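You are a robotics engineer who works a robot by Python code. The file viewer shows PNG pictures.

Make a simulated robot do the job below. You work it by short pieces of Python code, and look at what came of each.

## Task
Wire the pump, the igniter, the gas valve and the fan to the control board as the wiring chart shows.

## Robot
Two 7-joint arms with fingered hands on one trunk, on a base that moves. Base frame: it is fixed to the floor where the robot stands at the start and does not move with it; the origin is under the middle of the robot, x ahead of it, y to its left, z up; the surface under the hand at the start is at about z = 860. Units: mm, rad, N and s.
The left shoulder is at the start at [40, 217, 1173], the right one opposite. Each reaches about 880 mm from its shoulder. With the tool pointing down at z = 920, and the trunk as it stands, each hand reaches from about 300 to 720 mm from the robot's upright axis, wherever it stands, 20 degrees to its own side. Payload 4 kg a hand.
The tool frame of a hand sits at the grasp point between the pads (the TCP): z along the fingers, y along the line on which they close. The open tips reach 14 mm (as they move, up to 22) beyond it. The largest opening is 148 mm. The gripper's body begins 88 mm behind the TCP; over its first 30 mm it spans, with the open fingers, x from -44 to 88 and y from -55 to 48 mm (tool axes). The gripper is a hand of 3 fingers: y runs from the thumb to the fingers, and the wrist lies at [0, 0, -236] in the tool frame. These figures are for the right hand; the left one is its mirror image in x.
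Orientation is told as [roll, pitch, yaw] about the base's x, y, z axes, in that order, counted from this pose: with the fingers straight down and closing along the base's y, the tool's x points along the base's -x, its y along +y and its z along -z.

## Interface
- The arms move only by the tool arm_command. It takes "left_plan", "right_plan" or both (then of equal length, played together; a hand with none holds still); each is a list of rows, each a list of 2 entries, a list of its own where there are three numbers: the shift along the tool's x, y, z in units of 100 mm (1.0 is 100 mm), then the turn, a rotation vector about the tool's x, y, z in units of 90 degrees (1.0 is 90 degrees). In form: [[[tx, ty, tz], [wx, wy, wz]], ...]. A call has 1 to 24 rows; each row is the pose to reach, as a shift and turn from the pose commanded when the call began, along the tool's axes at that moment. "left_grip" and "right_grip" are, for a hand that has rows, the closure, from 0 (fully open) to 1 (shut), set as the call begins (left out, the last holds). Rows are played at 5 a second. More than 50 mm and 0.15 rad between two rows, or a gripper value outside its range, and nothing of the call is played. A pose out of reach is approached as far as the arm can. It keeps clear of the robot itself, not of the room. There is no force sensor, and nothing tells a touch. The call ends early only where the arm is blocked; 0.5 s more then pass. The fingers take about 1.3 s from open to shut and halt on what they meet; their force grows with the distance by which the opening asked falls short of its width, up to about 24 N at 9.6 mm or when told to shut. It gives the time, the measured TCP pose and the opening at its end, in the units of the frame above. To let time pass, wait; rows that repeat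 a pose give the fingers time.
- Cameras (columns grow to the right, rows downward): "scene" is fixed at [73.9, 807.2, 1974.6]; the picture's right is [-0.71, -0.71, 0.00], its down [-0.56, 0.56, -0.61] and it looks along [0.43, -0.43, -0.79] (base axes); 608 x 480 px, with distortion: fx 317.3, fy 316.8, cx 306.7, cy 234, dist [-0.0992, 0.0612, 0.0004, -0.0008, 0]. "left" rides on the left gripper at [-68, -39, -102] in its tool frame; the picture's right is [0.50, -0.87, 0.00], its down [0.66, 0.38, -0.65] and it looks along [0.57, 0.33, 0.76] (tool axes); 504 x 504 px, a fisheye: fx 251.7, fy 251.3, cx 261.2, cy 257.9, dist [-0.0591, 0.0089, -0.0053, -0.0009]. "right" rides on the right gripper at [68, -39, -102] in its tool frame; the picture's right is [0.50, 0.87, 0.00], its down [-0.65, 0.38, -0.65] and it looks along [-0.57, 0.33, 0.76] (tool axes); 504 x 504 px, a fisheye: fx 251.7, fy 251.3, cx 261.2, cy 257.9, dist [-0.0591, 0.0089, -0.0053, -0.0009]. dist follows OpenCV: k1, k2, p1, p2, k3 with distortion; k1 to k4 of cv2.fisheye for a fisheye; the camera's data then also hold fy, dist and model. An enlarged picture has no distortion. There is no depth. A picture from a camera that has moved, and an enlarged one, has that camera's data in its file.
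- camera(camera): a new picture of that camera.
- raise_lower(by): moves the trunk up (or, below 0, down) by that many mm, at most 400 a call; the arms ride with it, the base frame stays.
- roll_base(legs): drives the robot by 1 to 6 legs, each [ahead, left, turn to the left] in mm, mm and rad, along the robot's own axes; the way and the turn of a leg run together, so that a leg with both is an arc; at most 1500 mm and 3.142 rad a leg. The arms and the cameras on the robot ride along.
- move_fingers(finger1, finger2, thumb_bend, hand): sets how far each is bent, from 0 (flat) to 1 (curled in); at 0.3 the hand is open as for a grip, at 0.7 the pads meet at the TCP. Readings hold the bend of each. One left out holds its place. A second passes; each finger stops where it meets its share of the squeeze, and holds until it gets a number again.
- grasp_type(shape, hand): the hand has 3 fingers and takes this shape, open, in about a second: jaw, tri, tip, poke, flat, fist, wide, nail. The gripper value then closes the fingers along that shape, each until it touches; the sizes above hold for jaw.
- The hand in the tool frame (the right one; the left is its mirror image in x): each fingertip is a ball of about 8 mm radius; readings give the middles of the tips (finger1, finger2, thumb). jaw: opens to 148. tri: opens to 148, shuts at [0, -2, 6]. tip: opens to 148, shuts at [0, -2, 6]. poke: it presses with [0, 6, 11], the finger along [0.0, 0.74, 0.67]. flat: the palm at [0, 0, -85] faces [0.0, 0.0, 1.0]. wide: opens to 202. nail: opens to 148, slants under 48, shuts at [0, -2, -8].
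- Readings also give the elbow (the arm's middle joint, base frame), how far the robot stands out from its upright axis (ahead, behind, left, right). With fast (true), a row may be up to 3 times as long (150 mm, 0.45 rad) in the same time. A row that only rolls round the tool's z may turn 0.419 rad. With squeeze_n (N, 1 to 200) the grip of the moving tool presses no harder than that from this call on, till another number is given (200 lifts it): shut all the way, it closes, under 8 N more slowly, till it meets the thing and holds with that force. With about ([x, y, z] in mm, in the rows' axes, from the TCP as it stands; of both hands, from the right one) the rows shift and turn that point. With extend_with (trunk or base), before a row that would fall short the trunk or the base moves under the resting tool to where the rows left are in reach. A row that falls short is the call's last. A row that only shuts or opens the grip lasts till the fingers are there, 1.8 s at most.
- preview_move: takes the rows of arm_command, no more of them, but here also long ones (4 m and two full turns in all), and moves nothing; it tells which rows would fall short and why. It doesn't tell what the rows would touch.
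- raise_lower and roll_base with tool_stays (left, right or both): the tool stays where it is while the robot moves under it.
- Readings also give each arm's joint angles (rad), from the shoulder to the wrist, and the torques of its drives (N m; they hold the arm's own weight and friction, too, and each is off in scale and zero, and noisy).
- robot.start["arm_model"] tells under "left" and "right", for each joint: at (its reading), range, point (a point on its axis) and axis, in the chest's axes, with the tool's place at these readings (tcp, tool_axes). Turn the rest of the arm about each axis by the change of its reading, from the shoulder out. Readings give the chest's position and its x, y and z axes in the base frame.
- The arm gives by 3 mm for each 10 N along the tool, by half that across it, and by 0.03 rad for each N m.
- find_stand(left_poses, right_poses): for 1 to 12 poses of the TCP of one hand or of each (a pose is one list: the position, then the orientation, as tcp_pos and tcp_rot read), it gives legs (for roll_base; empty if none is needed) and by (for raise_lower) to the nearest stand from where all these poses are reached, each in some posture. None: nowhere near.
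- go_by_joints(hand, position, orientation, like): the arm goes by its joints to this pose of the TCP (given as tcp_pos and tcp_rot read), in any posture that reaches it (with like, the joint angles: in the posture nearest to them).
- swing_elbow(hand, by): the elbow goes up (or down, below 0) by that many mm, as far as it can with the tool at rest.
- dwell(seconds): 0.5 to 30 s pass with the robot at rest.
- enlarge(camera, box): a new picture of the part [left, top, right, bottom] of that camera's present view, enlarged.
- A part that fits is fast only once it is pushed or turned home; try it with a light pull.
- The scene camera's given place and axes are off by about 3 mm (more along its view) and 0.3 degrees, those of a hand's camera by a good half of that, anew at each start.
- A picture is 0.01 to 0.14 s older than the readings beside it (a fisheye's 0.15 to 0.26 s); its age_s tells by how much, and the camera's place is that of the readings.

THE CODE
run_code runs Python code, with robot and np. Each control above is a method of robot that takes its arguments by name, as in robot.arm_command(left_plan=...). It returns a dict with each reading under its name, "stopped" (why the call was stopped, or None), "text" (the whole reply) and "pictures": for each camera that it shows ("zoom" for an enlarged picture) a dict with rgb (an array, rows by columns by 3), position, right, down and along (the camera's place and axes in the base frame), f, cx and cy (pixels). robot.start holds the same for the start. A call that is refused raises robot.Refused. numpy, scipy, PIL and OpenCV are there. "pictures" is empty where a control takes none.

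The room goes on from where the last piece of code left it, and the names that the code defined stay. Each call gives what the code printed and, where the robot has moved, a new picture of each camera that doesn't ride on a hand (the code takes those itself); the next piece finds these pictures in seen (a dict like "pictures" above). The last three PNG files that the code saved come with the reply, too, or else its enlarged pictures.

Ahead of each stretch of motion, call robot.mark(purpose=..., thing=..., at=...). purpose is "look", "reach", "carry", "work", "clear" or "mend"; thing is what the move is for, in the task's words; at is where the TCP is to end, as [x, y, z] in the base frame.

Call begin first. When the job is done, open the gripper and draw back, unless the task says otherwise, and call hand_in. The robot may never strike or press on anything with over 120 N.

Request:
begin()

```text
The code runs in /workdir/runs/start0.
time_s: 0.0
left_tcp_pos: [235.9, 304.0, 1393.7]
left_tcp_rot: [-0.001, 0.002, -0.001]
left_opening: 148.1
left_shape: jaw
left_bend: [0.3, 0.3, 0.3]
left_fingertips: [[-71.4, 42.0, 6.4], [70.5, 40.9, 5.7], [-0.2, -82.4, 6.4]]
left_joint angles: [0.166, 2.56, 0.545, 1.56, -1.585, 2.704, -2.229]
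left_joint torques: [2.93, 6.21, 3.07, -4.82, -0.05, 0.02, -0.1]
left_elbow: [12.5, 406.2, 1490.0]
right_tcp_pos: [376.4, 75.9, 1307.7]
right_tcp_rot: [0.001, 0.001, 0.001]
right_opening: 147.9
right_shape: jaw
right_bend: [0.3, 0.3, 0.3]
right_fingertips: [[70.6, 41.1, 5.5], [-71.5, 40.4, 5.9], [-0.3, -82.0, 6.3]]
right_joint angles: [2.405, -0.04, -1.557, 1.138, -1.676, 2.377, 1.984]
right_joint torques: [12.98, 5.33, 4.64, -3.98, 0.07, -0.07, 0.09]
right_elbow: [284.0, -170.9, 1444.9]
trunk travel left (down, up): [-344.0, 162.0]
robot x, y, heading: [3.6, -3.2, -0.001]
stands out: [459.0, 276.0, 486.0, 276.0]
chest position: [2.0, 1.7, 1173.0]
chest axes: [[1.0, 0.0, -0.0028], [0.0, 1.0, -0.0016], [0.0028, 0.0016, 1.0]]
at 0 s; pictures: scene
```

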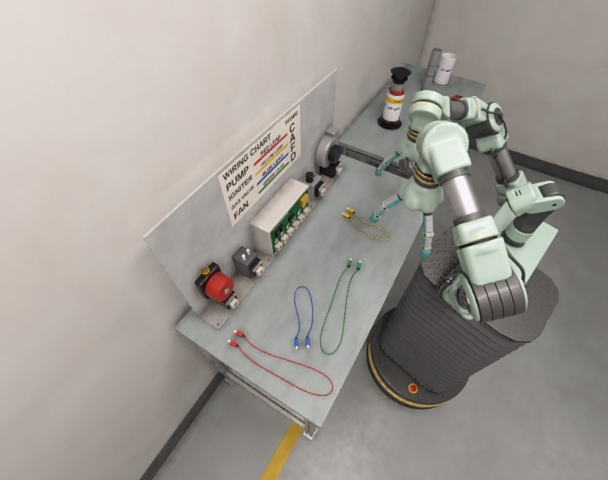

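```python
from PIL import Image
import cv2
print(robot.start.keys())
print(robot.start['arm_model'])
def save(p,name):
    Image.fromarray(p['rgb']).save(name)
r=robot.enlarge(camera='scene',box=[205,95,325,225]); 
print({k:v for k,v in r['pictures']['zoom'].items() if k!='rgb'}, r['pictures']['zoom']['rgb'].shape)
save(r['pictures']['zoom'],'a.png')
rl=robot.camera(camera='left'); save(rl['pictures']['left'],'b.png')
rr=robot.camera(camera='right'); save(rr['pictures']['right'],'c.png')
print({k:v for k,v in rl['pictures']['left'].items() if k!='rgb'})
print({k:v for k,v in rr['pictures']['right'].items() if k!='rgb'})
```

```text
dict_keys(['stopped', 'text', 'time_s', 'left_tcp_pos', 'left_tcp_rot', 'left_opening', 'left_shape', 'left_bend', 'left_fingertips', 'left_joint angles', 'left_joint torques', 'left_elbow', 'right_tcp_pos', 'right_tcp_rot', 'right_opening', 'right_shape', 'right_bend', 'right_fingertips', 'right_joint angles', 'right_joint torques', 'right_elbow', 'trunk travel left (down, up)', 'robot x, y, heading', 'stands out', 'chest position', 'chest axes', 'pictures', 'arm_model'])
{'left': {'at': [0.16633, 2.56057, 0.54454, 1.56102, -1.58424, 2.70299, -2.22948], 'range': [[-1.15192, 2.96706], [-0.40143, 2.56563], [-2.56563, 2.56563], [0.03491, 2.51327], [-2.86234, 2.86234], [-2.86234, 2.86234], [-3.00197, 3.00197]], 'point': [[36.7, 144.6, 1.2], [36.7, 214.7, 1.3], [21.3, 274.7, 91.6], [9.3, 401.7, 315.2], [75.4, 380.2, 378.3], [225.3, 299.3, 459.8], [225.6, 299.4, 404.8]], 'axis': [[0.0, -1.0, -0.0016], [0.9857, -0.0003, 0.1683], [0.1407, -0.5476, -0.8248], [0.5896, 0.7156, -0.3745], [-0.7939, 0.4283, -0.4315], [-0.5324, 0.6837, 0.4991], [-0.0047, -0.002, 1.0]], 'slides': [False, False, False, False, False, False, False], 'tcp': [226.4, 299.8, 224.1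], 'tool_axes': [[-1.0, -0.0001, -0.0046], [-0.0001, 1.0, 0.002], [0.0047, 0.002, -1.0]]}, 'right': {'at': [2.40437, -0.03979, -1.55771, 1.13743, -1.67482, 2.37661, 1.98461], 'range': [[-1.15192, 2.96706], [-0.40143, 2.56563], [-2.56563, 2.56563], [0.03491, 2.51327], [-2.86234, 2.86234], [-2.86234, 2.86234], [-3.00197, 3.00197]], 'point': [[36.7, -148.3, 0.7], [36.7, -218.4, 0.6], [110.1, -214.2, 81.8], [280.2, -174.3, 270.9], [321.0, -103.8, 317.5], [367.9, 70.5, 373.1], [368.1, 70.7, 318.1]], 'axis': [[0.0, -1.0, -0.0016], [0.7422, 0.0011, -0.6702], [0.6697, 0.0386, 0.7417], [-0.7418, -0.0142, 0.6705], [0.2482, 0.923, 0.2942], [-0.3457, 0.7942, -0.4998], [0.0045, 0.0025, -1.0]], 'slides': [False, False, False, False, False, False, False], 'tcp': [369.0, 71.1, 137.4], 'tool_axes': [[-1.0, 0.0004, -0.0045], [0.0004, 1.0, 0.0025], [0.0045, 0.0025, -1.0]]}}
{'position': array([  73.9,  807.2, 1974.6]), 'right': array([-0.7074, -0.7068,  0.    ]), 'down': array([-0.5616,  0.562 , -0.6073]), 'along': array([ 0.4292, -0.4296, -0.7945]), 'f': 1138.7, 'cx': 457.3, 'cy': 512.3, 'age_s': 0.046} (480, 608, 3)
{'position': array([ 301.4,  265.7, 1496.9]), 'right': array([-0.5001, -0.866 ,  0.0025]), 'down': array([-0.6539,  0.3795,  0.6546]), 'along': array([-0.5678,  0.3257, -0.756 ]), 'f': 251.7, 'cx': 261.2, 'cy': 257.9, 'fy': 251.3, 'dist': array([-0.0591,  0.0089, -0.0053, -0.0009]), 'model': 'fisheye', 'age_s': 0.214}
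{'position': array([ 307.4,   38.7, 1408.7]), 'right': array([-0.4994,  0.8663,  0.0009]), 'down': array([0.6565, 0.3778, 0.653 ]), 'along': array([ 0.5654,  0.3266, -0.7574]), 'f': 251.7, 'cx': 261.2, 'cy': 257.9, 'fy': 251.3, 'dist': array([-0.0591,  0.0089, -0.0053, -0.0009]), 'model': 'fisheye', 'age_s': 0.252}
at 0 s; pictures: a.png, b.png, c.png
```

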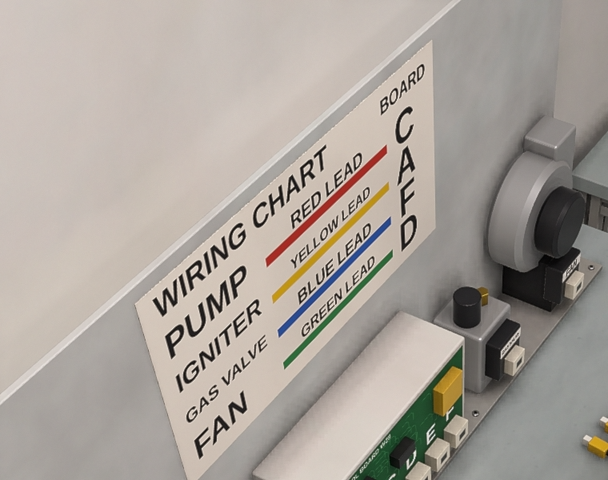

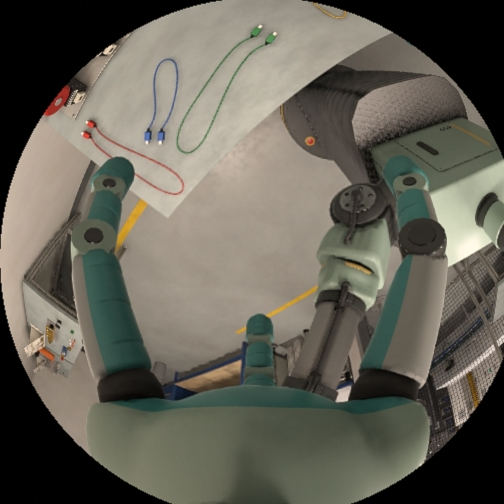

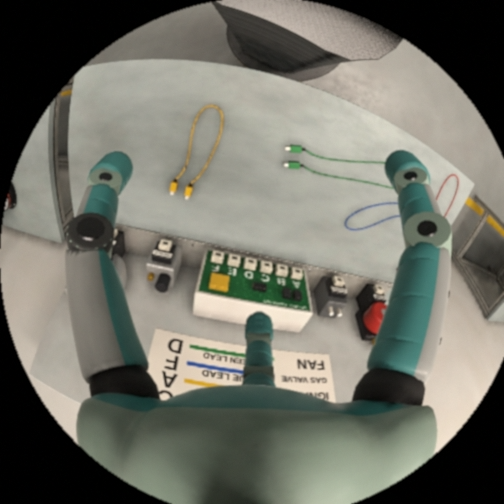

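```python
P={}
def zoom(cam,box,name=None):
    r=robot.enlarge(camera=cam,box=box); p=r['pictures']['zoom']
    if name:
        save(p,name+'.png'); P[name]=p
    return p
zoom('scene',[245,170,335,260],'s_board')
zoom('scene',[185,235,285,335],'s_left')
zoom('right',[185,235,325,345],'r_board')
for k in P: print(k,{a:v for a,v in P[k].items() if a!='rgb'}, P[k]['rgb'].shape)
```

```text
s_board {'position': array([  73.9,  807.2, 1974.6]), 'right': array([-0.7074, -0.7068,  0.    ]), 'down': array([-0.5616,  0.562 , -0.6073]), 'along': array([ 0.4292, -0.4296, -0.7945]), 'f': 1679.0, 'cx': 393.0, 'cy': 341.7, 'age_s': 0.046} (480, 608, 3)
s_left {'position': array([  73.9,  807.2, 1974.6]), 'right': array([-0.7074, -0.7068,  0.    ]), 'down': array([-0.5616,  0.562 , -0.6073]), 'along': array([ 0.4292, -0.4296, -0.7945]), 'f': 1489.9, 'cx': 646.5, 'cy': -5.0, 'age_s': 0.046} (480, 608, 3)
r_board {'position': array([ 307.4,   38.7, 1408.7]), 'right': array([-0.4994,  0.8663,  0.0009]), 'down': array([0.6565, 0.3778, 0.653 ]), 'along': array([ 0.5654,  0.3266, -0.7574]), 'f': 833.5, 'cx': 275.8, 'cy': 133.7, 'age_s': 0.252} (504, 504, 3)
at 0 s; pictures: s_board.png, s_left.png, r_board.png
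```

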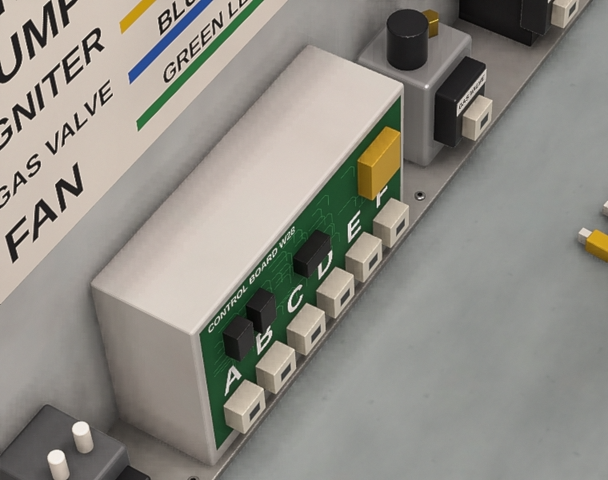

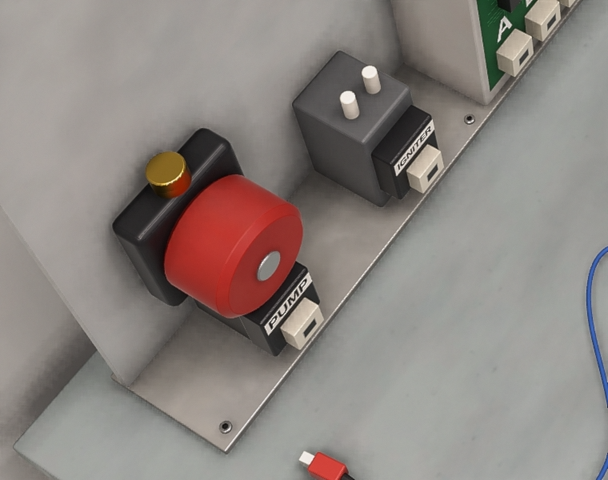

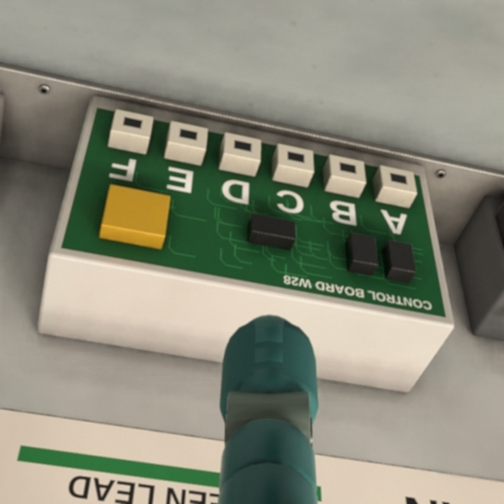

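```python
zoom('scene',[325,190,395,250],'s_yel')
zoom('right',[155,160,215,220],'r_yel')
zoom('right',[270,130,330,190],'r_grn')
```

```text
at 0 s; pictures: s_yel.png, r_yel.png, r_grn.png
```

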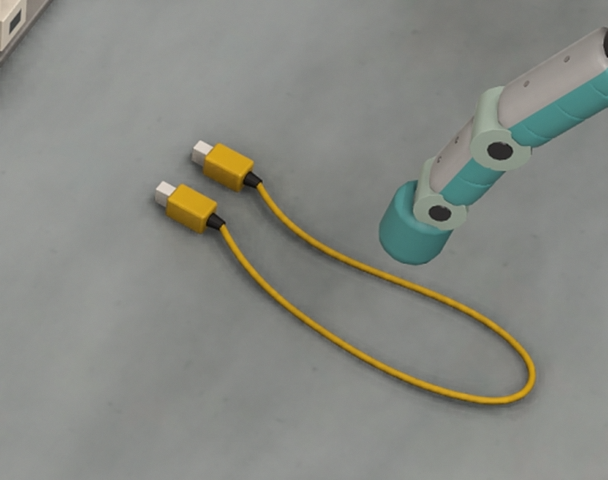

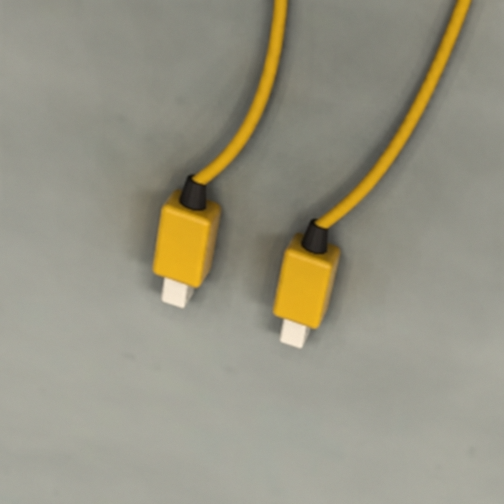

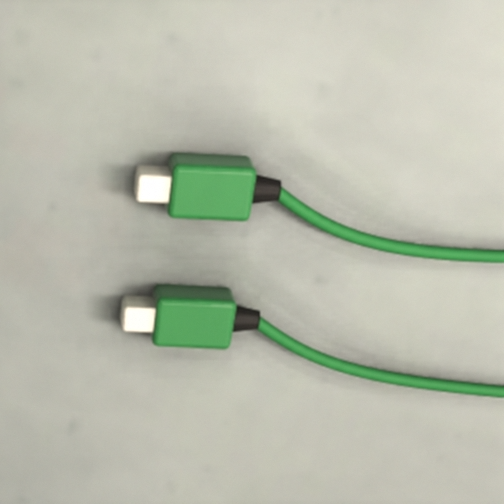

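```python
zoom('scene',[325,240,385,290],'s_grn')
zoom('scene',[275,315,335,365],'s_blu')
zoom('scene',[205,315,265,365],'s_red')
```

```text
at 0 s; pictures: s_grn.png, s_blu.png, s_red.png
```

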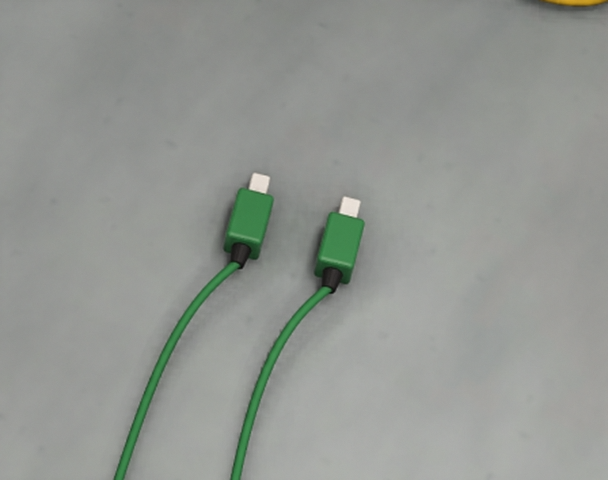

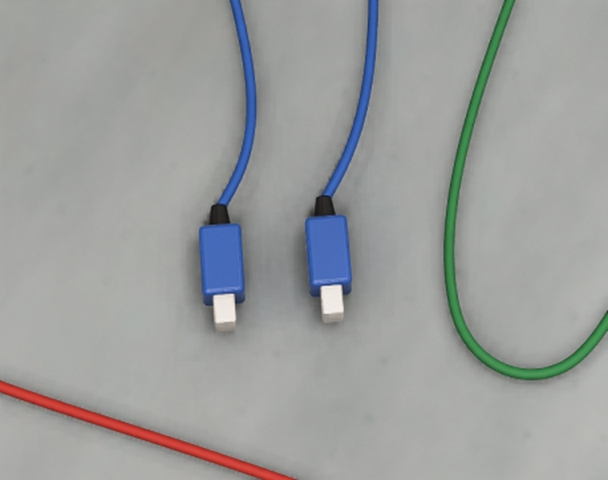

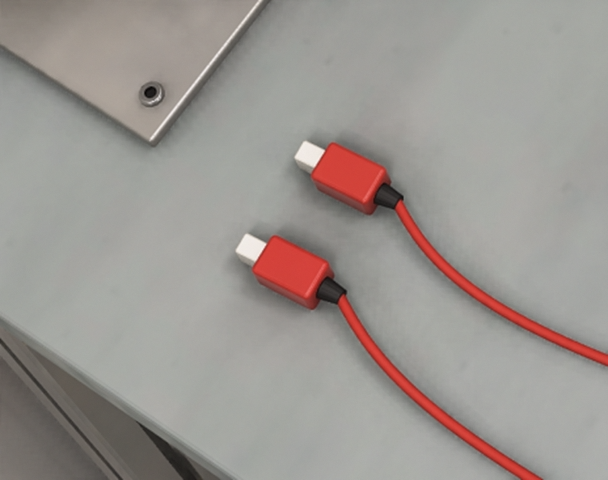

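```python
def ray(p,u,v):
    if p.get('model')=='fisheye':
        K=np.array([[p['f'],0,p['cx']],[0,p['fy'],p['cy']],[0,0,1.]])
        x,y=cv2.fisheye.undistortPoints(np.array([[[u,v]]],float),K,np.array(p['dist'],float))[0,0]
    elif 'dist' in p:
        K=np.array([[p['f'],0,p['cx']],[0,p['fy'],p['cy']],[0,0,1.]])
        x,y=cv2.undistortPoints(np.array([[[u,v]]],float),K,np.array(p['dist'],float))[0,0]
    else:
        x=(u-p['cx'])/p['f']; y=(v-p['cy'])/p['f']
    d=np.array(p['right'])*x+np.array(p['down'])*y+np.array(p['along'])
    return np.array(p['position'],float), d/np.linalg.norm(d)
def onz(p,u,v,z):
    o,d=ray(p,u,v); return o+d*(z-o[2])/d[2]
def tri(*obs):
    A=np.zeros((3,3)); b=np.zeros(3); rs=[]
    for p,u,v in obs:
        o,d=ray(p,u,v); M=np.eye(3)-np.outer(d,d); A+=M; b+=M@o; rs.append((o,M))
    x=np.linalg.solve(A,b)
    return x,[round(float(np.linalg.norm(M@(x-o))),2) for o,M in rs]
def proj(p,X):
    X=np.atleast_2d(np.array(X,float))-np.array(p['position'])
    c=np.stack([X@np.array(p['right']),X@np.array(p['down']),X@np.array(p['along'])],1)
    if p.get('model')=='fisheye':
        r=np.hypot(c[:,0],c[:,1]); th=np.arctan2(r,c[:,2]); k=p['dist']
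        td=th*(1+k[0]*th**2+k[1]*th**4+k[2]*th**6+k[3]*th**8)
        return np.stack([p['f']*td*c[:,0]/r+p['cx'],p['fy']*td*c[:,1]/r+p['cy']],1)
    if 'dist' in p:
        K=np.array([[p['f'],0,p['cx']],[0,p['fy'],p['cy']],[0,0,1.]])
        return cv2.projectPoints(c,np.zeros(3),np.zeros(3),K,np.array(p['dist'],float))[0][:,0]
    return np.stack([p['f']*c[:,0]/c[:,2]+p['cx'],p['f']*c[:,1]/c[:,2]+p['cy']],1)
np.set_printoptions(precision=2,suppress=True,linewidth=160)
zoom('right',[200,235,260,295],'r_DEF')
zoom('right',[255,245,315,305],'r_ABC')
zoom('right',[320,260,400,340],'r_IP')
```

```text
at 0 s; pictures: r_DEF.png, r_ABC.png, r_IP.png
```

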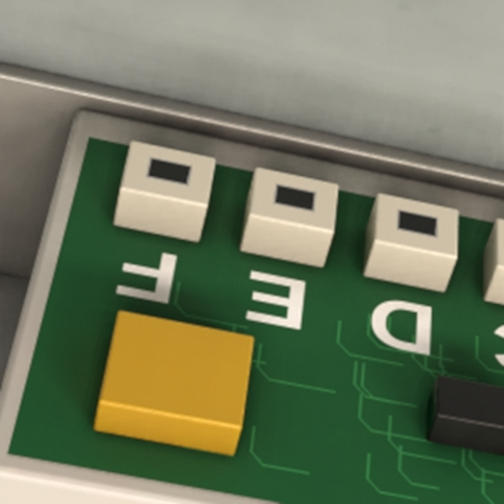

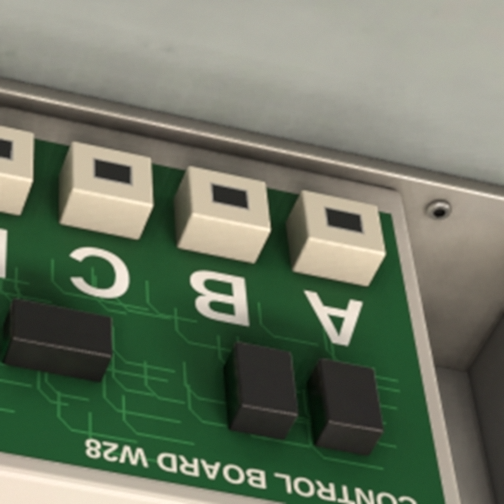

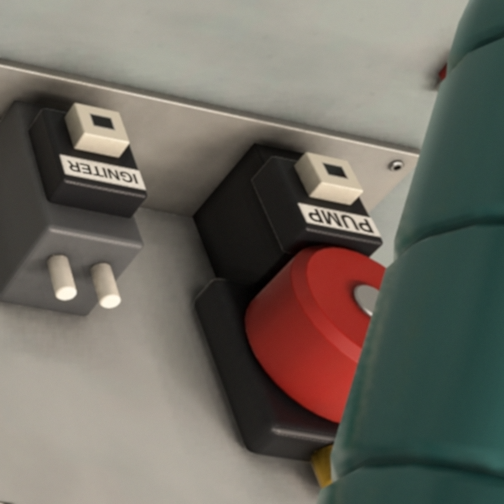

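```python
zoom('scene',[265,210,315,255],'s_ABC')
zoom('scene',[295,155,355,205],'s_GF')
zoom('right',[125,220,185,280],'r_G')
```

```text
at 0 s; pictures: s_ABC.png, s_GF.png, r_G.png
```

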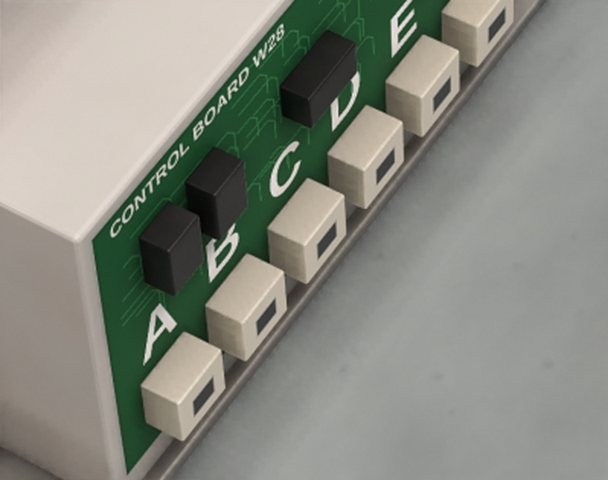

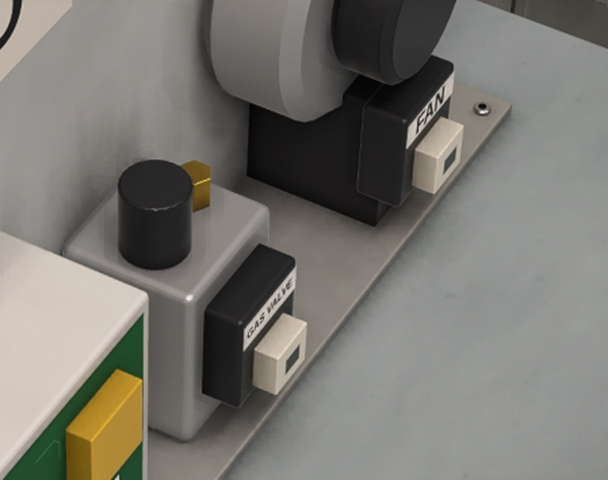

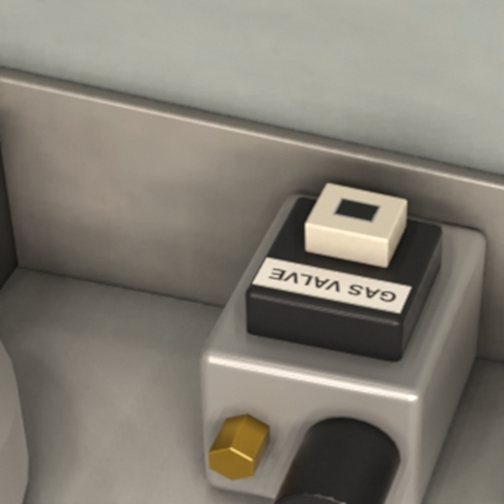

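```python
from scipy import ndimage as ndi
def hole(p,u,v,w=30):
    g=p['rgb'].astype(float).mean(2)
    u=int(u);v=int(v)
    sub=g[max(v-w,0):v+w,max(u-w,0):u+w]
    c=g[v-1:v+2,u-1:u+2].mean(); hi=np.percentile(sub,80)
    m=g<(c+hi)/2
    lab,n=ndi.label(m); mm=lab==lab[v,u]
    ys,xs=np.nonzero(mm)
    return xs.mean(),ys.mean(),len(xs)
obs={'A':[('s_ABC',203,397),('r_ABC',343,220)],
'B':[('s_ABC',266,317),('r_ABC',229,195)],
'C':[('s_ABC',326,240),('r_ABC',112,170)],
'D':[('s_ABC',386,166),('r_DEF',417,222)],
'E':[('s_ABC',442,95),('r_DEF',294,197)],
'F':[('s_ABC',497,25),('r_DEF',169,171)],
'GAS':[('s_GF',293,358),('r_G',356,210)],
'IGN':[('s_left',433,172),('r_IP',102,122)],
'PUMP':[('s_left',310,328),('r_IP',336,170)]}
S0={}
for k,o in obs.items():
    ob=[]
    for n,u,v in o:
        h=hole(P[n],u,v,14 if n=='s_left' else 25); ob.append((P[n],h[0],h[1])); 
        print('  ',n,np.array(h))
    S0[k],e=tri(*ob); print(k,S0[k],e)
print('FAN', onz(P['s_GF'],449,160,S0['GAS'][2]))
# plugs
print(tri((P['s_yel'],230,162),(P['r_yel'],184,245)))
print(tri((P['s_yel'],191,203),(P['r_yel'],304,290)))
print(tri((P['s_grn'],250,217),(P['r_grn'],194,323)))
print(tri((P['s_grn'],341,241),(P['r_grn'],210,192)))
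print(tri((P['s_GF'],482,107),) if 0 else '')
print('screw',tri((P['s_red'],150,93),(P['r_IP'],395,166)))
```

```text
s_ABC [203.12 396.11 326.  ]
   r_ABC [343.55 219.76 598.  ]
A [668.17 360.29 919.37] [2.94, 2.94]
   s_ABC [265.86 316.63 305.  ]
   r_ABC [229.41 195.96 598.  ]
B [678.78 317.99 919.5 ] [2.95, 2.95]
   s_ABC [326.36 240.   292.  ]
   r_ABC [112.44 171.3  638.  ]
C [689.48 275.68 919.42] [2.97, 2.97]
   s_ABC [384.83 166.15 287.  ]
   r_DEF [416.87 222.95 664.  ]
D [700.28 233.32 919.16] [2.93, 2.93]
   s_ABC [441.68  93.89 263.  ]
   r_DEF [294.37 197.33 666.  ]
E [710.84 190.93 919.46] [3.02, 3.02]
   s_ABC [496.22  25.02 248.  ]
   r_DEF [168.67 170.85 715.  ]
F [721.69 148.61 919.1 ] [2.97, 2.97]
   s_GF [292.02 359.08 168.  ]
   r_G [356.37 209.58 614.  ]
GAS [756.96   8.98 919.18] [3.16, 3.16]
   s_left [432.12 172.31  72.  ]
   r_IP [101.93 121.4  207.  ]
IGN [635.53 490.16 919.39] [3.03, 3.03]
   s_left [309.38 327.84  87.  ]
   r_IP [334.69 170.28 181.  ]
PUMP [596.78 644.06 919.31] [2.97, 2.97]
FAN [ 801.99 -157.56  919.18]
(array([615.61, -26.02, 880.62]), [2.74, 2.74])
(array([611.55,  13.26, 879.84]), [2.69, 2.69])
(array([434.95, 196.46, 879.9 ]), [2.4, 2.4])
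(array([399.99, 177.92, 879.54]), [2.33, 2.33])

screw (array([600.08, 731.61, 874.02]), [2.96, 2.96])
at 0 s; pictures: none, as the robot has not moved
```

```python
zoom('scene',[350,140,470,270],'s_hands')
zoom('left',[60,100,180,165],'l_rb')
zoom('left',[235,10,295,60],'l_grn')
```

```text
at 0 s; pictures: s_hands.png, l_rb.png, l_grn.png
```

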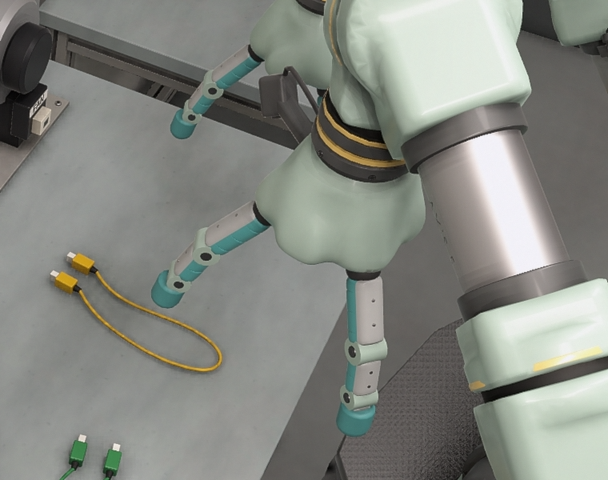

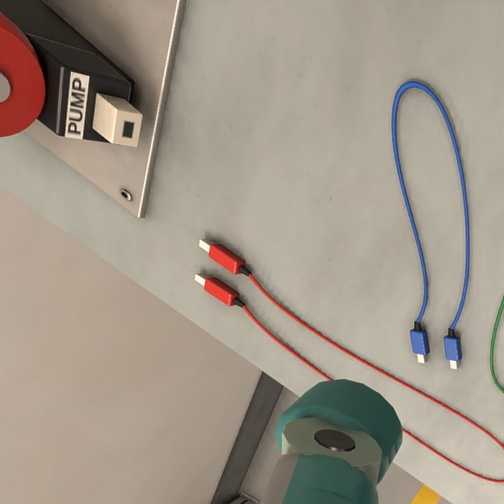

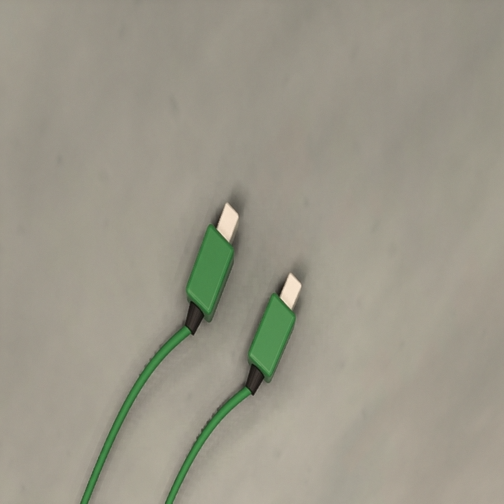

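```python
def show(p,box,scale,name,pts=None,lines=None,grid=True):
    l,t,r_,b=box
    im=cv2.resize(np.ascontiguousarray(p['rgb'][t:b,l:r_]),None,fx=scale,fy=scale,interpolation=cv2.INTER_CUBIC)
    T=lambda q:(int(round(((q[0]-l+0.5)*scale-0.5)*16)),int(round(((q[1]-t+0.5)*scale-0.5)*16)))
    if grid:
        st=10 if scale>=4 else 20 if scale>=2 else 50
        for u in range((l//st+1)*st,r_,st):
            x=int((u-l+0.5)*scale); cv2.line(im,(x,0),(x,8),(255,255,0),1); cv2.putText(im,str(u),(x-12,20),0,0.35,(255,255,0),1)
        for v in range((t//st+1)*st,b,st):
            y=int((v-t+0.5)*scale); cv2.line(im,(0,y),(8,y),(255,255,0),1); cv2.putText(im,str(v),(10,y+4),0,0.35,(255,255,0),1)
    if lines is not None:
        for a,b_ in lines: cv2.line(im,T(a),T(b_),(255,0,255),1,cv2.LINE_AA,4)
    if pts is not None:
        for a in pts: cv2.circle(im,T(a),32,(0,255,255),1,cv2.LINE_AA,4)
    if name: Image.fromarray(im).save(name)
    return im
p=P['r_grn']
c=np.array([onz(p,u,v,880) for u,v in [(168,166),(256,168),(253,221),(166,217)]]); print(c, np.linalg.norm(c-np.roll(c,1,0),axis=1))
c=np.array([onz(p,u,v,876) for u,v in [(137,175),(169,176),(168,204),(136,203)]]); print(c, np.linalg.norm(c-np.roll(c,1,0),axis=1))
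show(P['r_grn'],(110,130,300,240),5,'a.png')
show(P['s_red'],(220,125,420,325),4,'b.png')
show(P['s_blu'],(180,180,380,340),5,'c.png')
# left vs scene
print(tri((P['s_grn'],250,217),(P['l_grn'],211,265)))
print(tri((P['r_grn'],194,323),(P['l_grn'],211,265)))
print(tri((P['s_grn'],341,241),(P['l_grn'],272,335)))
print(tri((P['r_grn'],210,192),(P['l_grn'],272,335)))
print(tri((P['s_left'],309.4,327.8),(P['l_rb'],128,129)))
print(tri((P['r_IP'],334.7,170.3),(P['l_rb'],128,129)))
print(tri((P['s_red'],150,93),(P['l_rb'],125,194)))
```

```text
[[397.88 161.99 880.  ]
 [385.04 185.4  880.  ]
 [397.82 193.76 880.  ]
 [410.27 169.8  880.  ]] [14.65 26.7  15.27 27.  ]
[[405.41 156.17 876.  ]
 [400.76 164.81 876.  ]
 [407.59 169.15 876.  ]
 [412.29 160.42 876.  ]] [8.08 9.82 8.09 9.92]
(array([435.71, 199.21, 885.01]), [0.06, 0.06])
(array([436.16, 198.05, 873.22]), [2.03, 2.03])
(array([399.6 , 182.75, 887.93]), [0.27, 0.27])
(array([400.89, 180.19, 869.19]), [1.45, 1.45])
(array([595.27, 644.7 , 925.05]), [1.77, 1.77])
(array([599.51, 653.55, 910.71]), [0.98, 0.98])
(array([598.4 , 731.86, 880.03]), [1.86, 1.86])
at 0 s; pictures: a.png, b.png, c.png
```

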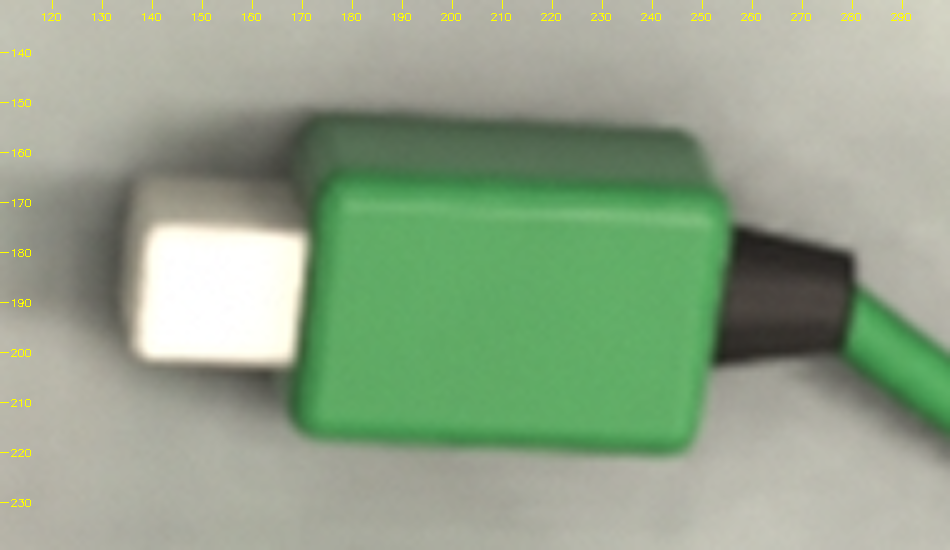

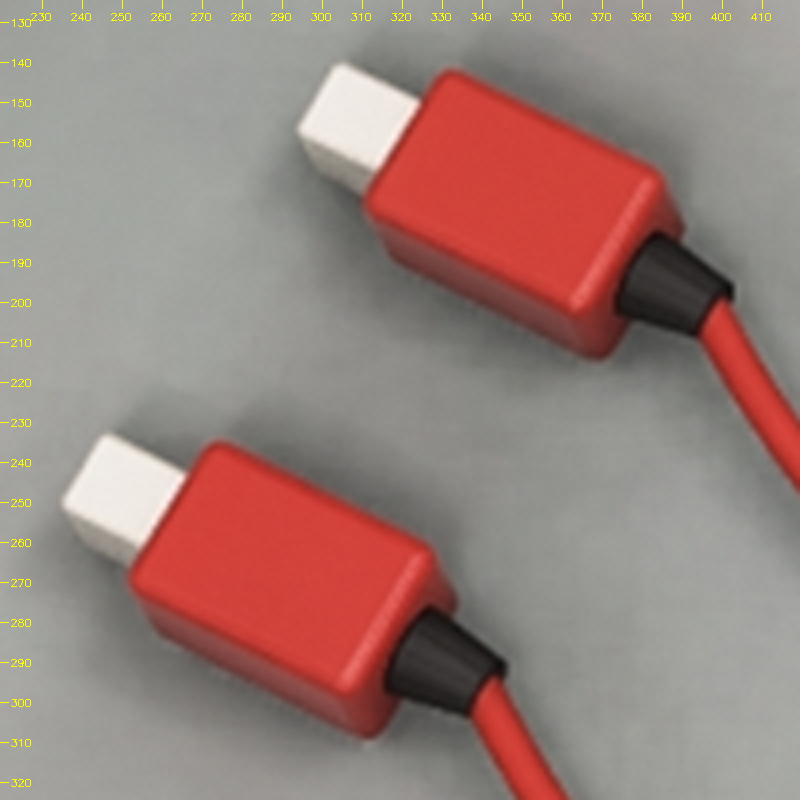

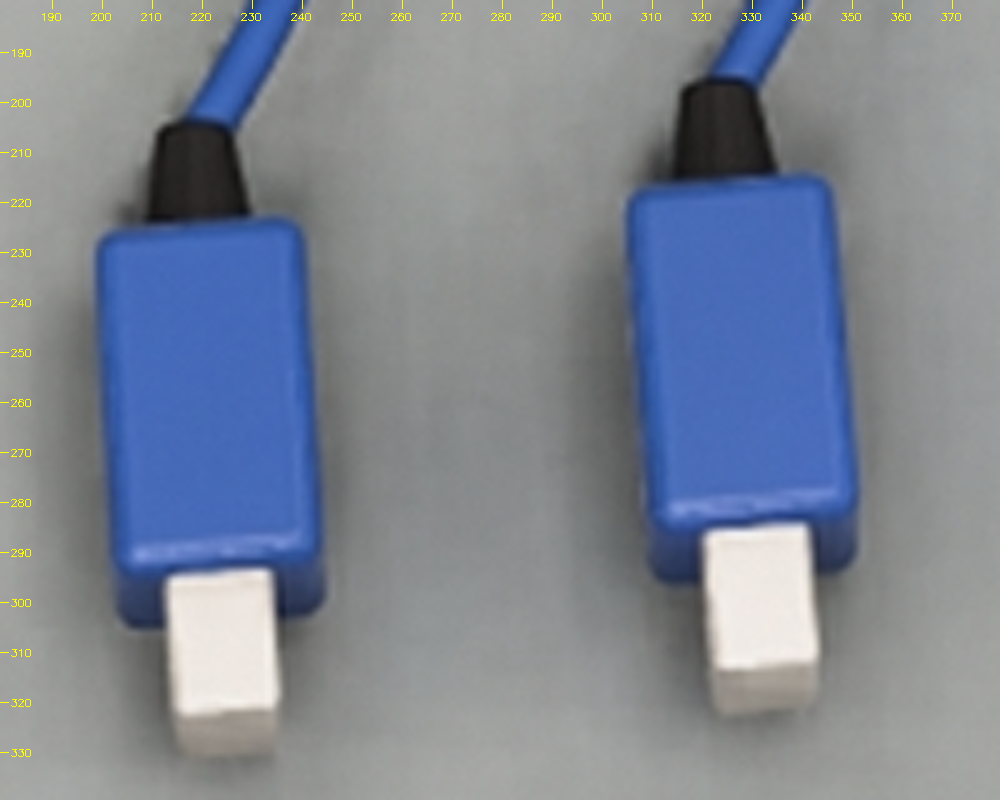

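```python
from scipy.spatial.transform import Rotation as Rot
from scipy.optimize import least_squares
from scipy.spatial import ConvexHull
import itertools
def colscore(rgb,col):
    f=rgb.astype(float)+4; s=f.sum(2); r,g,b=f[...,0]/s,f[...,1]/s,f[...,2]/s
    f=rgb.astype(float); R,G,B=f[...,0],f[...,1],f[...,2]
    if col=='red': return R-np.maximum(G,B)
    if col=='green': return G-np.maximum(R,B)
    if col=='blue': return B-np.maximum(R,G)
    if col=='yellow': return np.minimum(R,G*1.2)-B
sph=np.array([[np.cos(a)*np.cos(e),np.sin(a)*np.cos(e),np.sin(e)] for a in np.linspace(0,np.pi/2,4) for e in np.linspace(0,np.pi/2,4)])
def rbox(L,W,H,r):
    out=[]
    for s in itertools.product([-1,1],repeat=3):
        s=np.array(s); out.append((np.array([L/2-r,W/2-r,H/2-r])+r*sph)*s)
    return np.concatenate(out)
def hull_sd(pts2,q):
    h=ConvexHull(pts2); return (q@h.equations[:,:2].T+h.equations[:,2]).max(1)
def hull_lines(pts2):
    h=ConvexHull(pts2); v=pts2[h.vertices]; return list(zip(v,np.roll(v,1,0)))
def edge_pts(p,pts3,col,search=8,step=2.0):
    # sample along projected hull, search along normal for the colour edge
    sc=ndi.gaussian_filter(colscore(p['rgb'],col),0.7); g=p['rgb'].astype(float).mean(2)
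    q=proj(p,pts3); h=ConvexHull(q); v=q[h.vertices]; v=np.vstack([v,v[:1]])
    d=np.r_[0,np.cumsum(np.linalg.norm(np.diff(v,axis=0),axis=1))]
    s=np.arange(0,d[-1],step); c=np.stack([np.interp(s,d,v[:,0]),np.interp(s,d,v[:,1])],1)
    t=np.roll(c,-1,0)-np.roll(c,1,0); t/=np.linalg.norm(t,axis=1)[:,None]; n=np.stack([t[:,1],-t[:,0]],1)
    if ((c-c.mean(0))*n).sum()<0: n=-n
    ts=np.arange(-search,search+.01,0.25); out=[]
    for ci,ni in zip(c,n):
        xy=ci+ts[:,None]*ni
        if xy.min()<1 or xy[:,0].max()>sc.shape[1]-2 or xy[:,1].max()>sc.shape[0]-2: continue
        pr=ndi.map_coordinates(sc,[xy[:,1],xy[:,0]],order=1)
        lo=pr[-4:].mean(); 
        if lo>22 or pr.max()<lo+15: continue
        # outermost crossing
        idx=np.nonzero(pr>lo+12)[0]
        if len(idx)==0: continue
        k=idx[-1]; inner=pr[max(k-10,0):k+1].max(); th=(inner+lo)/2
        idx=np.nonzero(pr>th)[0]; idx=idx[idx<=k]
        if len(idx)==0: continue
        k=idx[-1]
        if k>=len(ts)-1: continue
        tt=ts[k]+0.25*(pr[k]-th)/(pr[k]-pr[k+1]+1e-9)
        out.append(ci+tt*ni)
    return np.array(out)
def Rz(a): return Rot.from_euler('z',a,degrees=True).as_matrix()
init={'y1':('yellow',[('s_yel',230,162,261,183),('r_yel',184,245,194,185)]),
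'y2':('yellow',[('s_yel',191,203,221,224),('r_yel',304,290,316,232)]),
'g1':('green',[('s_grn',250,217,241,255),('r_grn',194,323,250,320),('l_grn',211,265,193,318)]),
'g2':('green',[('s_grn',341,241,332,279),('r_grn',210,192,268,191),('l_grn',272,335,255,380)]),
'b1':('blue',[('s_blu',221,258,219,210)]),'b2':('blue',[('s_blu',328,249,324,203)]),
'r1':('red',[('s_red',348,172,390,193)]),'r2':('red',[('s_red',291,265,332,287)])}
items=[]
for k,(col,ob) in init.items():
    for n,u,v,u2,v2 in ob:
        a=onz(P[n],u,v,878); b=onz(P[n],u2,v2,874); yaw=np.degrees(np.arctan2(*(a-b)[[1,0]]))
        items.append([k,col,n,np.array([a[0],a[1],yaw])])
dims=np.array([27,16,13,1.5]); ZB=865.
for it in range(4):
    E=[edge_pts(P[n],rbox(*dims)@Rz(x[2]).T+[x[0],x[1],ZB+dims[2]/2],col,search=10 if it<2 else 5) for k,col,n,x in items]
    def res(z):
        d=z[:4]; B=rbox(*d); out=[]
        for i,(k,col,n,x) in enumerate(items):
            x=z[4+3*i:7+3*i]; out.append(hull_sd(proj(P[n],B@Rz(x[2]).T+[x[0],x[1],ZB+d[2]/2]),E[i]))
        return np.concatenate(out)
    s=least_squares(res,np.concatenate([dims]+[i[3] for i in items]),loss='cauchy',f_scale=0.5,max_nfev=25)
    dims=s.x[:4]
    for i in range(len(items)): items[i][3]=s.x[4+3*i:7+3*i]
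    print(dims,np.median(abs(s.fun)))
for i in items: print(i)
```

```text
[25.56 15.74 16.39  1.95] 0.2160808428588581
[25.57 15.75 16.48  2.01] 0.2223212278168969
[25.55 15.75 16.47  1.99] 0.21905364217215606
[25.55 15.75 16.45  1.98] 0.2231293947635038
['y1', 'yellow', 's_yel', array([621.  , -29.09,   7.99])]
['y1', 'yellow', 'r_yel', array([614.18, -26.41,   8.59])]
['y2', 'yellow', 's_yel', array([615.48,  10.34,   7.86])]
['y2', 'yellow', 'r_yel', array([608.72,  12.83,   8.38])]
['g1', 'green', 's_grn', array([438.31, 195.62, -62.26])]
['g1', 'green', 'r_grn', array([432.68, 196.35, -63.25])]
['g1', 'green', 'l_grn', array([436.09, 200.26, -62.87])]
['g2', 'green', 's_grn', array([402.94, 177.46, -62.85])]
['g2', 'green', 'r_grn', array([397.52, 178.19, -62.63])]
['g2', 'green', 'l_grn', array([400.92, 181.97, -62.71])]
['b1', 'blue', 's_blu', array([356.63, 575.72, 139.25])]
['b2', 'blue', 's_blu', array([330.92, 545.45, 139.59])]
['r1', 'red', 's_red', array([521.39, 696.61,  19.72])]
['r2', 'red', 's_red', array([508.24, 734.  ,  19.78])]
at 0 s; pictures: none, as the robot has not moved
```

```python
TH=14.17
U=np.array([np.cos(np.radians(TH)),np.sin(np.radians(TH)),0]); Wv=np.array([-U[1],U[0],0]); Z=np.array([0,0,1.])
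# scene-only socket positions on the plane z=919.3
def onplane(p,u,v,X0,n):
    o,d=ray(p,u,v); return o+d*((X0-o)@n)/(d@n)
def rel(X,X0): d=X-X0; return np.array([d@U,d@Wv,d[2]])
Sp=onz(P['s_left'],309.4,327.8,919.3)
hub=onplane(P['s_left'],268,264,Sp,Wv); print('pump hub rel',rel(hub,Sp))
zoom('scene',[305,120,365,185],'s_fan')
zoom('scene',[190,255,250,320],'s_pump')
Sa=S0['A']
for nm,a,b in [('board top front left',('s_board',196,333),('r_board',451,324)),('board top front right',('s_board',404,84),('r_board',52,255)),('board top back left',('s_board',92,287),('r_board',410,391)),
  ('relay top front l',('s_board',372,167),('r_board',166,235)),('relay top front r',('s_board',400,134),('r_board',102,227)),
  ('sockA top front l',('s_ABC',178,404),('r_ABC',386,249)),('sockA top front r',('s_ABC',222,352),('r_ABC',300,232)),('sockA bot front l',('s_ABC',183,440),('r_ABC',377,205)),('sockA top back l',('s_ABC',141,385),('r_ABC',370,285)),
  ('capA top front l',('s_ABC',171,244),('r_ABC',383,427)),('capCD top front l',('s_ABC',311,94),('r_ABC',111,351))]:
    X,e=tri((P[a[0]],a[1],a[2]),(P[b[0]],b[1],b[2])); print(nm,rel(X,Sa),e)
```

```text
pump hub rel [17.96  0.   86.82]
board top front left [ 17.76  33.32 124.09] [2.38, 2.38]
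board top front right [  17.97 -252.44  126.09] [2.8, 2.8]
board top back left [105.93  37.09 124.37] [1.81, 1.81]
relay top front l [   3.97 -181.08  103.5 ] [3.18, 3.18]
relay top front r [   4.82 -223.78  104.13] [1.47, 1.47]
sockA top front l [ 0.28 14.6  11.52] [3.62, 3.62]
sockA top front r [  2.07 -16.52   8.27] [2.43, 2.43]
sockA bot front l [  0.26  14.52 -11.87] [3.2, 3.2]
sockA top back l [16.9  15.15 13.17] [3.13, 3.13]
capA top front l [ 3.82  3.23 93.96] [4.19, 4.19]
capCD top front l [  3.89 -88.9   83.33] [4.13, 4.13]
at 0 s; pictures: s_fan.png, s_pump.png
```

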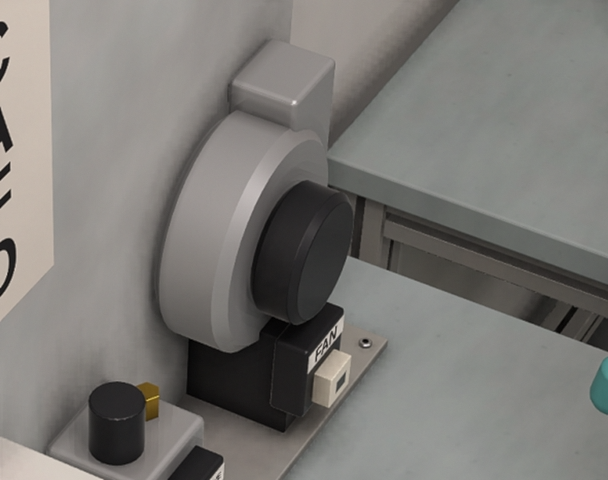

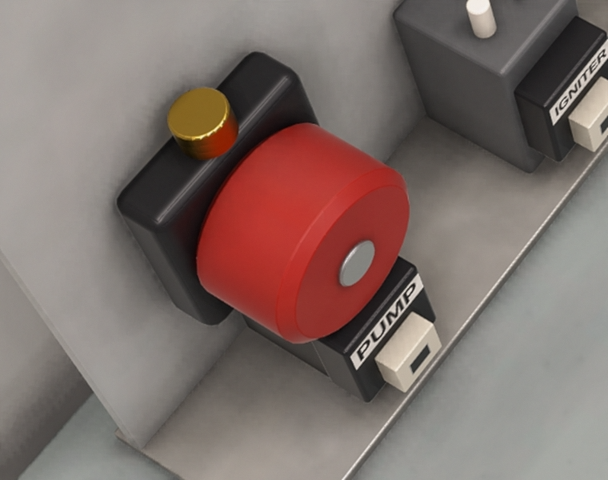

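```python
AM=robot.start['arm_model']
R0=np.diag([-1.,1,-1])
def rpy2R(r): return Rot.from_euler('xyz',r).as_matrix()@R0
def R2rpy(R): return Rot.from_matrix(R@R0.T).as_euler('xyz')
last=robot.start
def chest(rd): return np.array(rd['chest position']),np.array(rd['chest axes']).T
def fk(h,q,ch=None,full=False):
    m=AM[h]; R=np.eye(3); t=np.zeros(3); pts=[]; axs=[]
    for i in range(7):
        a=np.array(m['axis'][i]); a=a/np.linalg.norm(a); p=np.array(m['point'][i])
        pts.append(R@p+t); axs.append(R@a)
        Ri=Rot.from_rotvec(a*(q[i]-m['at'][i])).as_matrix()
        t=R@(p-Ri@p)+t; R=R@Ri
    c,Rc=ch if ch is not None else chest(last)
    pos=Rc@(R@np.array(m['tcp'])+t)+c; Rt=Rc@R@np.array(m['tool_axes']).T
    if full: return pos,Rt,np.array(pts)@Rc.T+c,np.array(axs)@Rc.T
    return pos,Rt
def ik(h,pos,R,q0,ch=None,iters=100,qref=None,wn=0.0):
    q=np.array(q0,float); lim=np.array(AM[h]['range'])
    for it in range(iters):
        p,Rt,pts,axs=fk(h,q,ch,True)
        e=np.r_[(pos-p)/300,Rot.from_matrix(R@Rt.T).as_rotvec()]
        J=np.vstack([np.cross(axs,p-pts).T/300,axs.T])
        Ji=J.T@np.linalg.inv(J@J.T+1e-4*np.eye(6))
        dq=Ji@e
        if wn: dq+=(np.eye(7)-Ji@J)@((qref-q)*wn)
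        n=np.abs(dq).max()
        if n>0.3: dq*=0.3/n
        q=np.clip(q+dq,lim[:,0]+0.02,lim[:,1]-0.02)
        if n<2e-4: break
    p,Rt=fk(h,q,ch)
    return q,np.linalg.norm(p-pos),np.linalg.norm(Rot.from_matrix(R@Rt.T).as_rotvec())
def handR(h,yaw,phi):
    # hand leaning back by phi, pointing toward yaw; camera behind
    R=Rz(yaw)@Rot.from_euler('y',-phi,degrees=True).as_matrix()@R0
    return R if h=='right' else R@Rz(180)
print(handR('left',0,35),handR('right',0,35))
rng=np.random.default_rng(0)
def sols(h,pos,R,n=40,ch=None):
    lim=np.array(AM[h]['range']); out=[]
    for i in range(n):
        q,e,er=ik(h,pos,R,rng.uniform(lim[:,0],lim[:,1]),ch,60)
        if e<1 and er<0.01: out.append(np.r_[q,fk(h,q,ch,True)[2][3]])
    return np.array(sorted(out,key=lambda a:(np.sign(a[5]),np.sign(a[2]),a[-1])))
print(sols('left',S0['A']-13*U,handR('left',TH,35)))
for u,v in [(312,428),(176,326),(430,215),(330,392)]: print(onz(robot.start['pictures']['scene'],u,v,864))
```

```text
[[ 0.82  0.    0.57]
 [ 0.   -1.    0.  ]
 [ 0.57  0.   -0.82]] [[-0.82  0.    0.57]
 [ 0.    1.    0.  ]
 [-0.57  0.   -0.82]]
[[   0.78    0.41   -0.17    1.57    1.01   -2.1    -0.51  296.53  355.9   954.02]
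 [   1.97    0.69   -2.5     1.57    1.38   -0.78    0.04  318.79  433.78 1266.4 ]
 [   1.99    0.66   -2.55    1.57    1.38   -0.74    0.06  320.9   428.03 1273.07]
 [   1.99    0.66   -2.55    1.57    1.38   -0.74    0.06  320.91  428.03 1273.07]
 [   1.99    0.66   -2.55    1.57    1.38   -0.74    0.06  320.91  428.02 1273.07]
 [   1.9    -0.27    2.35    1.57   -1.01   -0.72   -2.75  384.16  140.67 1269.71]
 [  -1.1     2.55    0.47    1.57    1.37   -0.63    0.09  326.98  410.28 1290.29]
 [  -1.1     2.55    0.47    1.57    1.37   -0.63    0.09  326.98  410.28 1290.29]
 [   1.12    0.82   -1.03    1.57   -2.84    1.63    1.97  286.97  464.91 1069.61]
 [   1.12    0.82   -1.03    1.57   -2.84    1.63    1.97  286.97  464.93 1069.66]
 [   1.12    0.82   -1.03    1.57   -2.84    1.63    1.97  286.97  464.93 1069.66]
 [   1.12    0.82   -1.03    1.57   -2.84    1.63    1.97  286.97  464.93 1069.66]
 [   0.79    0.08    0.25    1.57    2.28    2.16    0.74  317.52  252.41  938.86]]
[132.93 724.64 864.  ]
[712.24 846.3  864.  ]
[ 344.08 -281.82  864.  ]
[164.13 609.68 864.  ]
at 0 s; pictures: none, as the robot has not moved
```

```python
def ortho(p,x0,x1,y0,y1,z,s=1.0):
    # x up, y left
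    xs=np.arange(x1,x0,-1/s); ys=np.arange(y1,y0,-1/s)
    X,Y=np.meshgrid(xs,ys,indexing='ij')
    q=proj(p,np.stack([X.ravel(),Y.ravel(),np.full(X.size,z)],1)).astype(np.float32).reshape(*X.shape,2)
    return cv2.remap(p['rgb'],q[...,0],q[...,1],cv2.INTER_CUBIC)
def benchmap(name='map.png',z=866):
    ims=[]
    x0,x1,y0,y1=100,860,-300,860
    acc=np.zeros((x1-x0,y1-y0,3),np.uint8)
    for box in [[170,130,450,440],[190,280,350,410],[250,200,410,330],[290,140,450,270]]:
        p=zoom('scene',box); im=ortho(p,x0,x1,y0,y1,z); m=cv2.erode((im.sum(2)>0).astype(np.uint8),np.ones((9,9)))>0; acc[m]=im[m]
    for x in range(200,x1,100): cv2.putText(acc,str(x),(2,x1-x+4),0,0.4,(255,255,0),1); cv2.line(acc,(30,x1-x),(40,x1-x),(255,255,0),1)
    for y in range(-200,y1,100): cv2.putText(acc,str(y),(y1-y-12,12),0,0.4,(255,255,0),1); cv2.line(acc,(y1-y,15),(y1-y,25),(255,255,0),1)
    Image.fromarray(acc).save(name); return acc
acc=benchmap()
from skimage.morphology import skeletonize
```

```text
Traceback (most recent call last):
  File "code13", line 18, in <module>
    from skimage.morphology import skeletonize
ModuleNotFoundError: No module named 'skimage'
at 0 s; pictures: map.png
```

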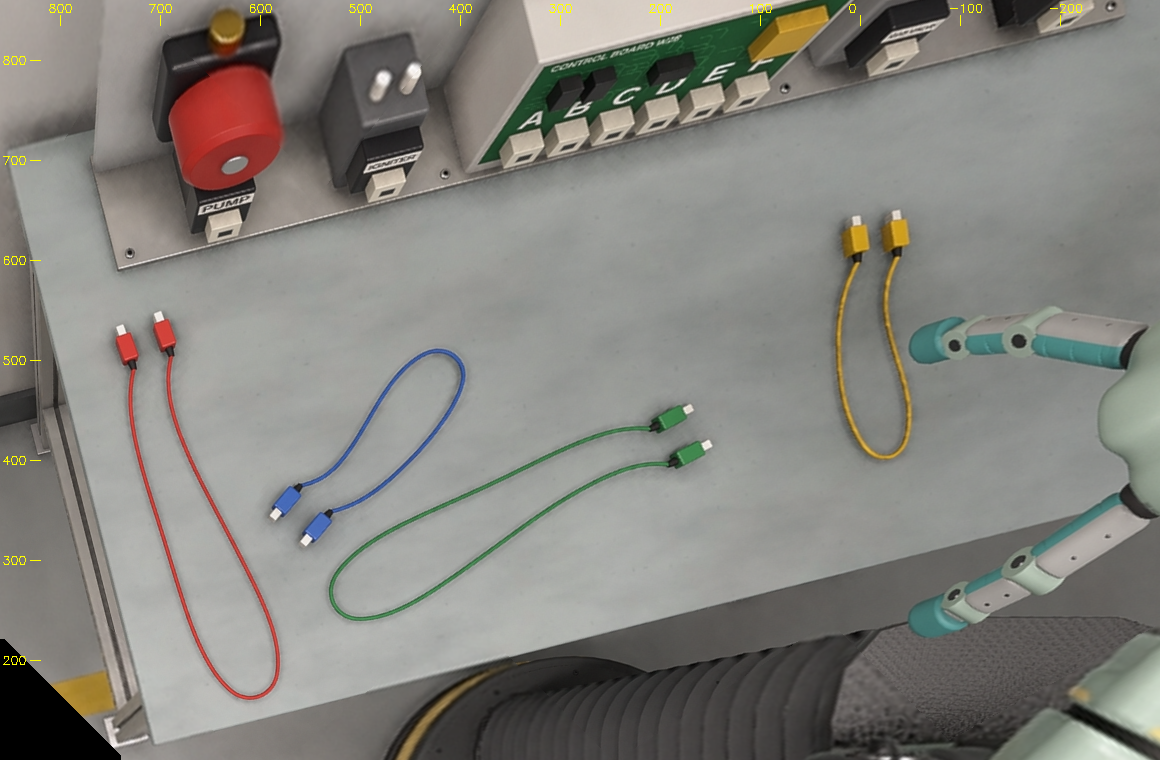

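```python
zoom('left',[225,300,295,400],'l_f2')
zoom('left',[60,145,180,275],'l_fl')
zoom('scene',[362,185,412,230],'s_fing')
```

```text
at 0 s; pictures: l_f2.png, l_fl.png, s_fing.png
```

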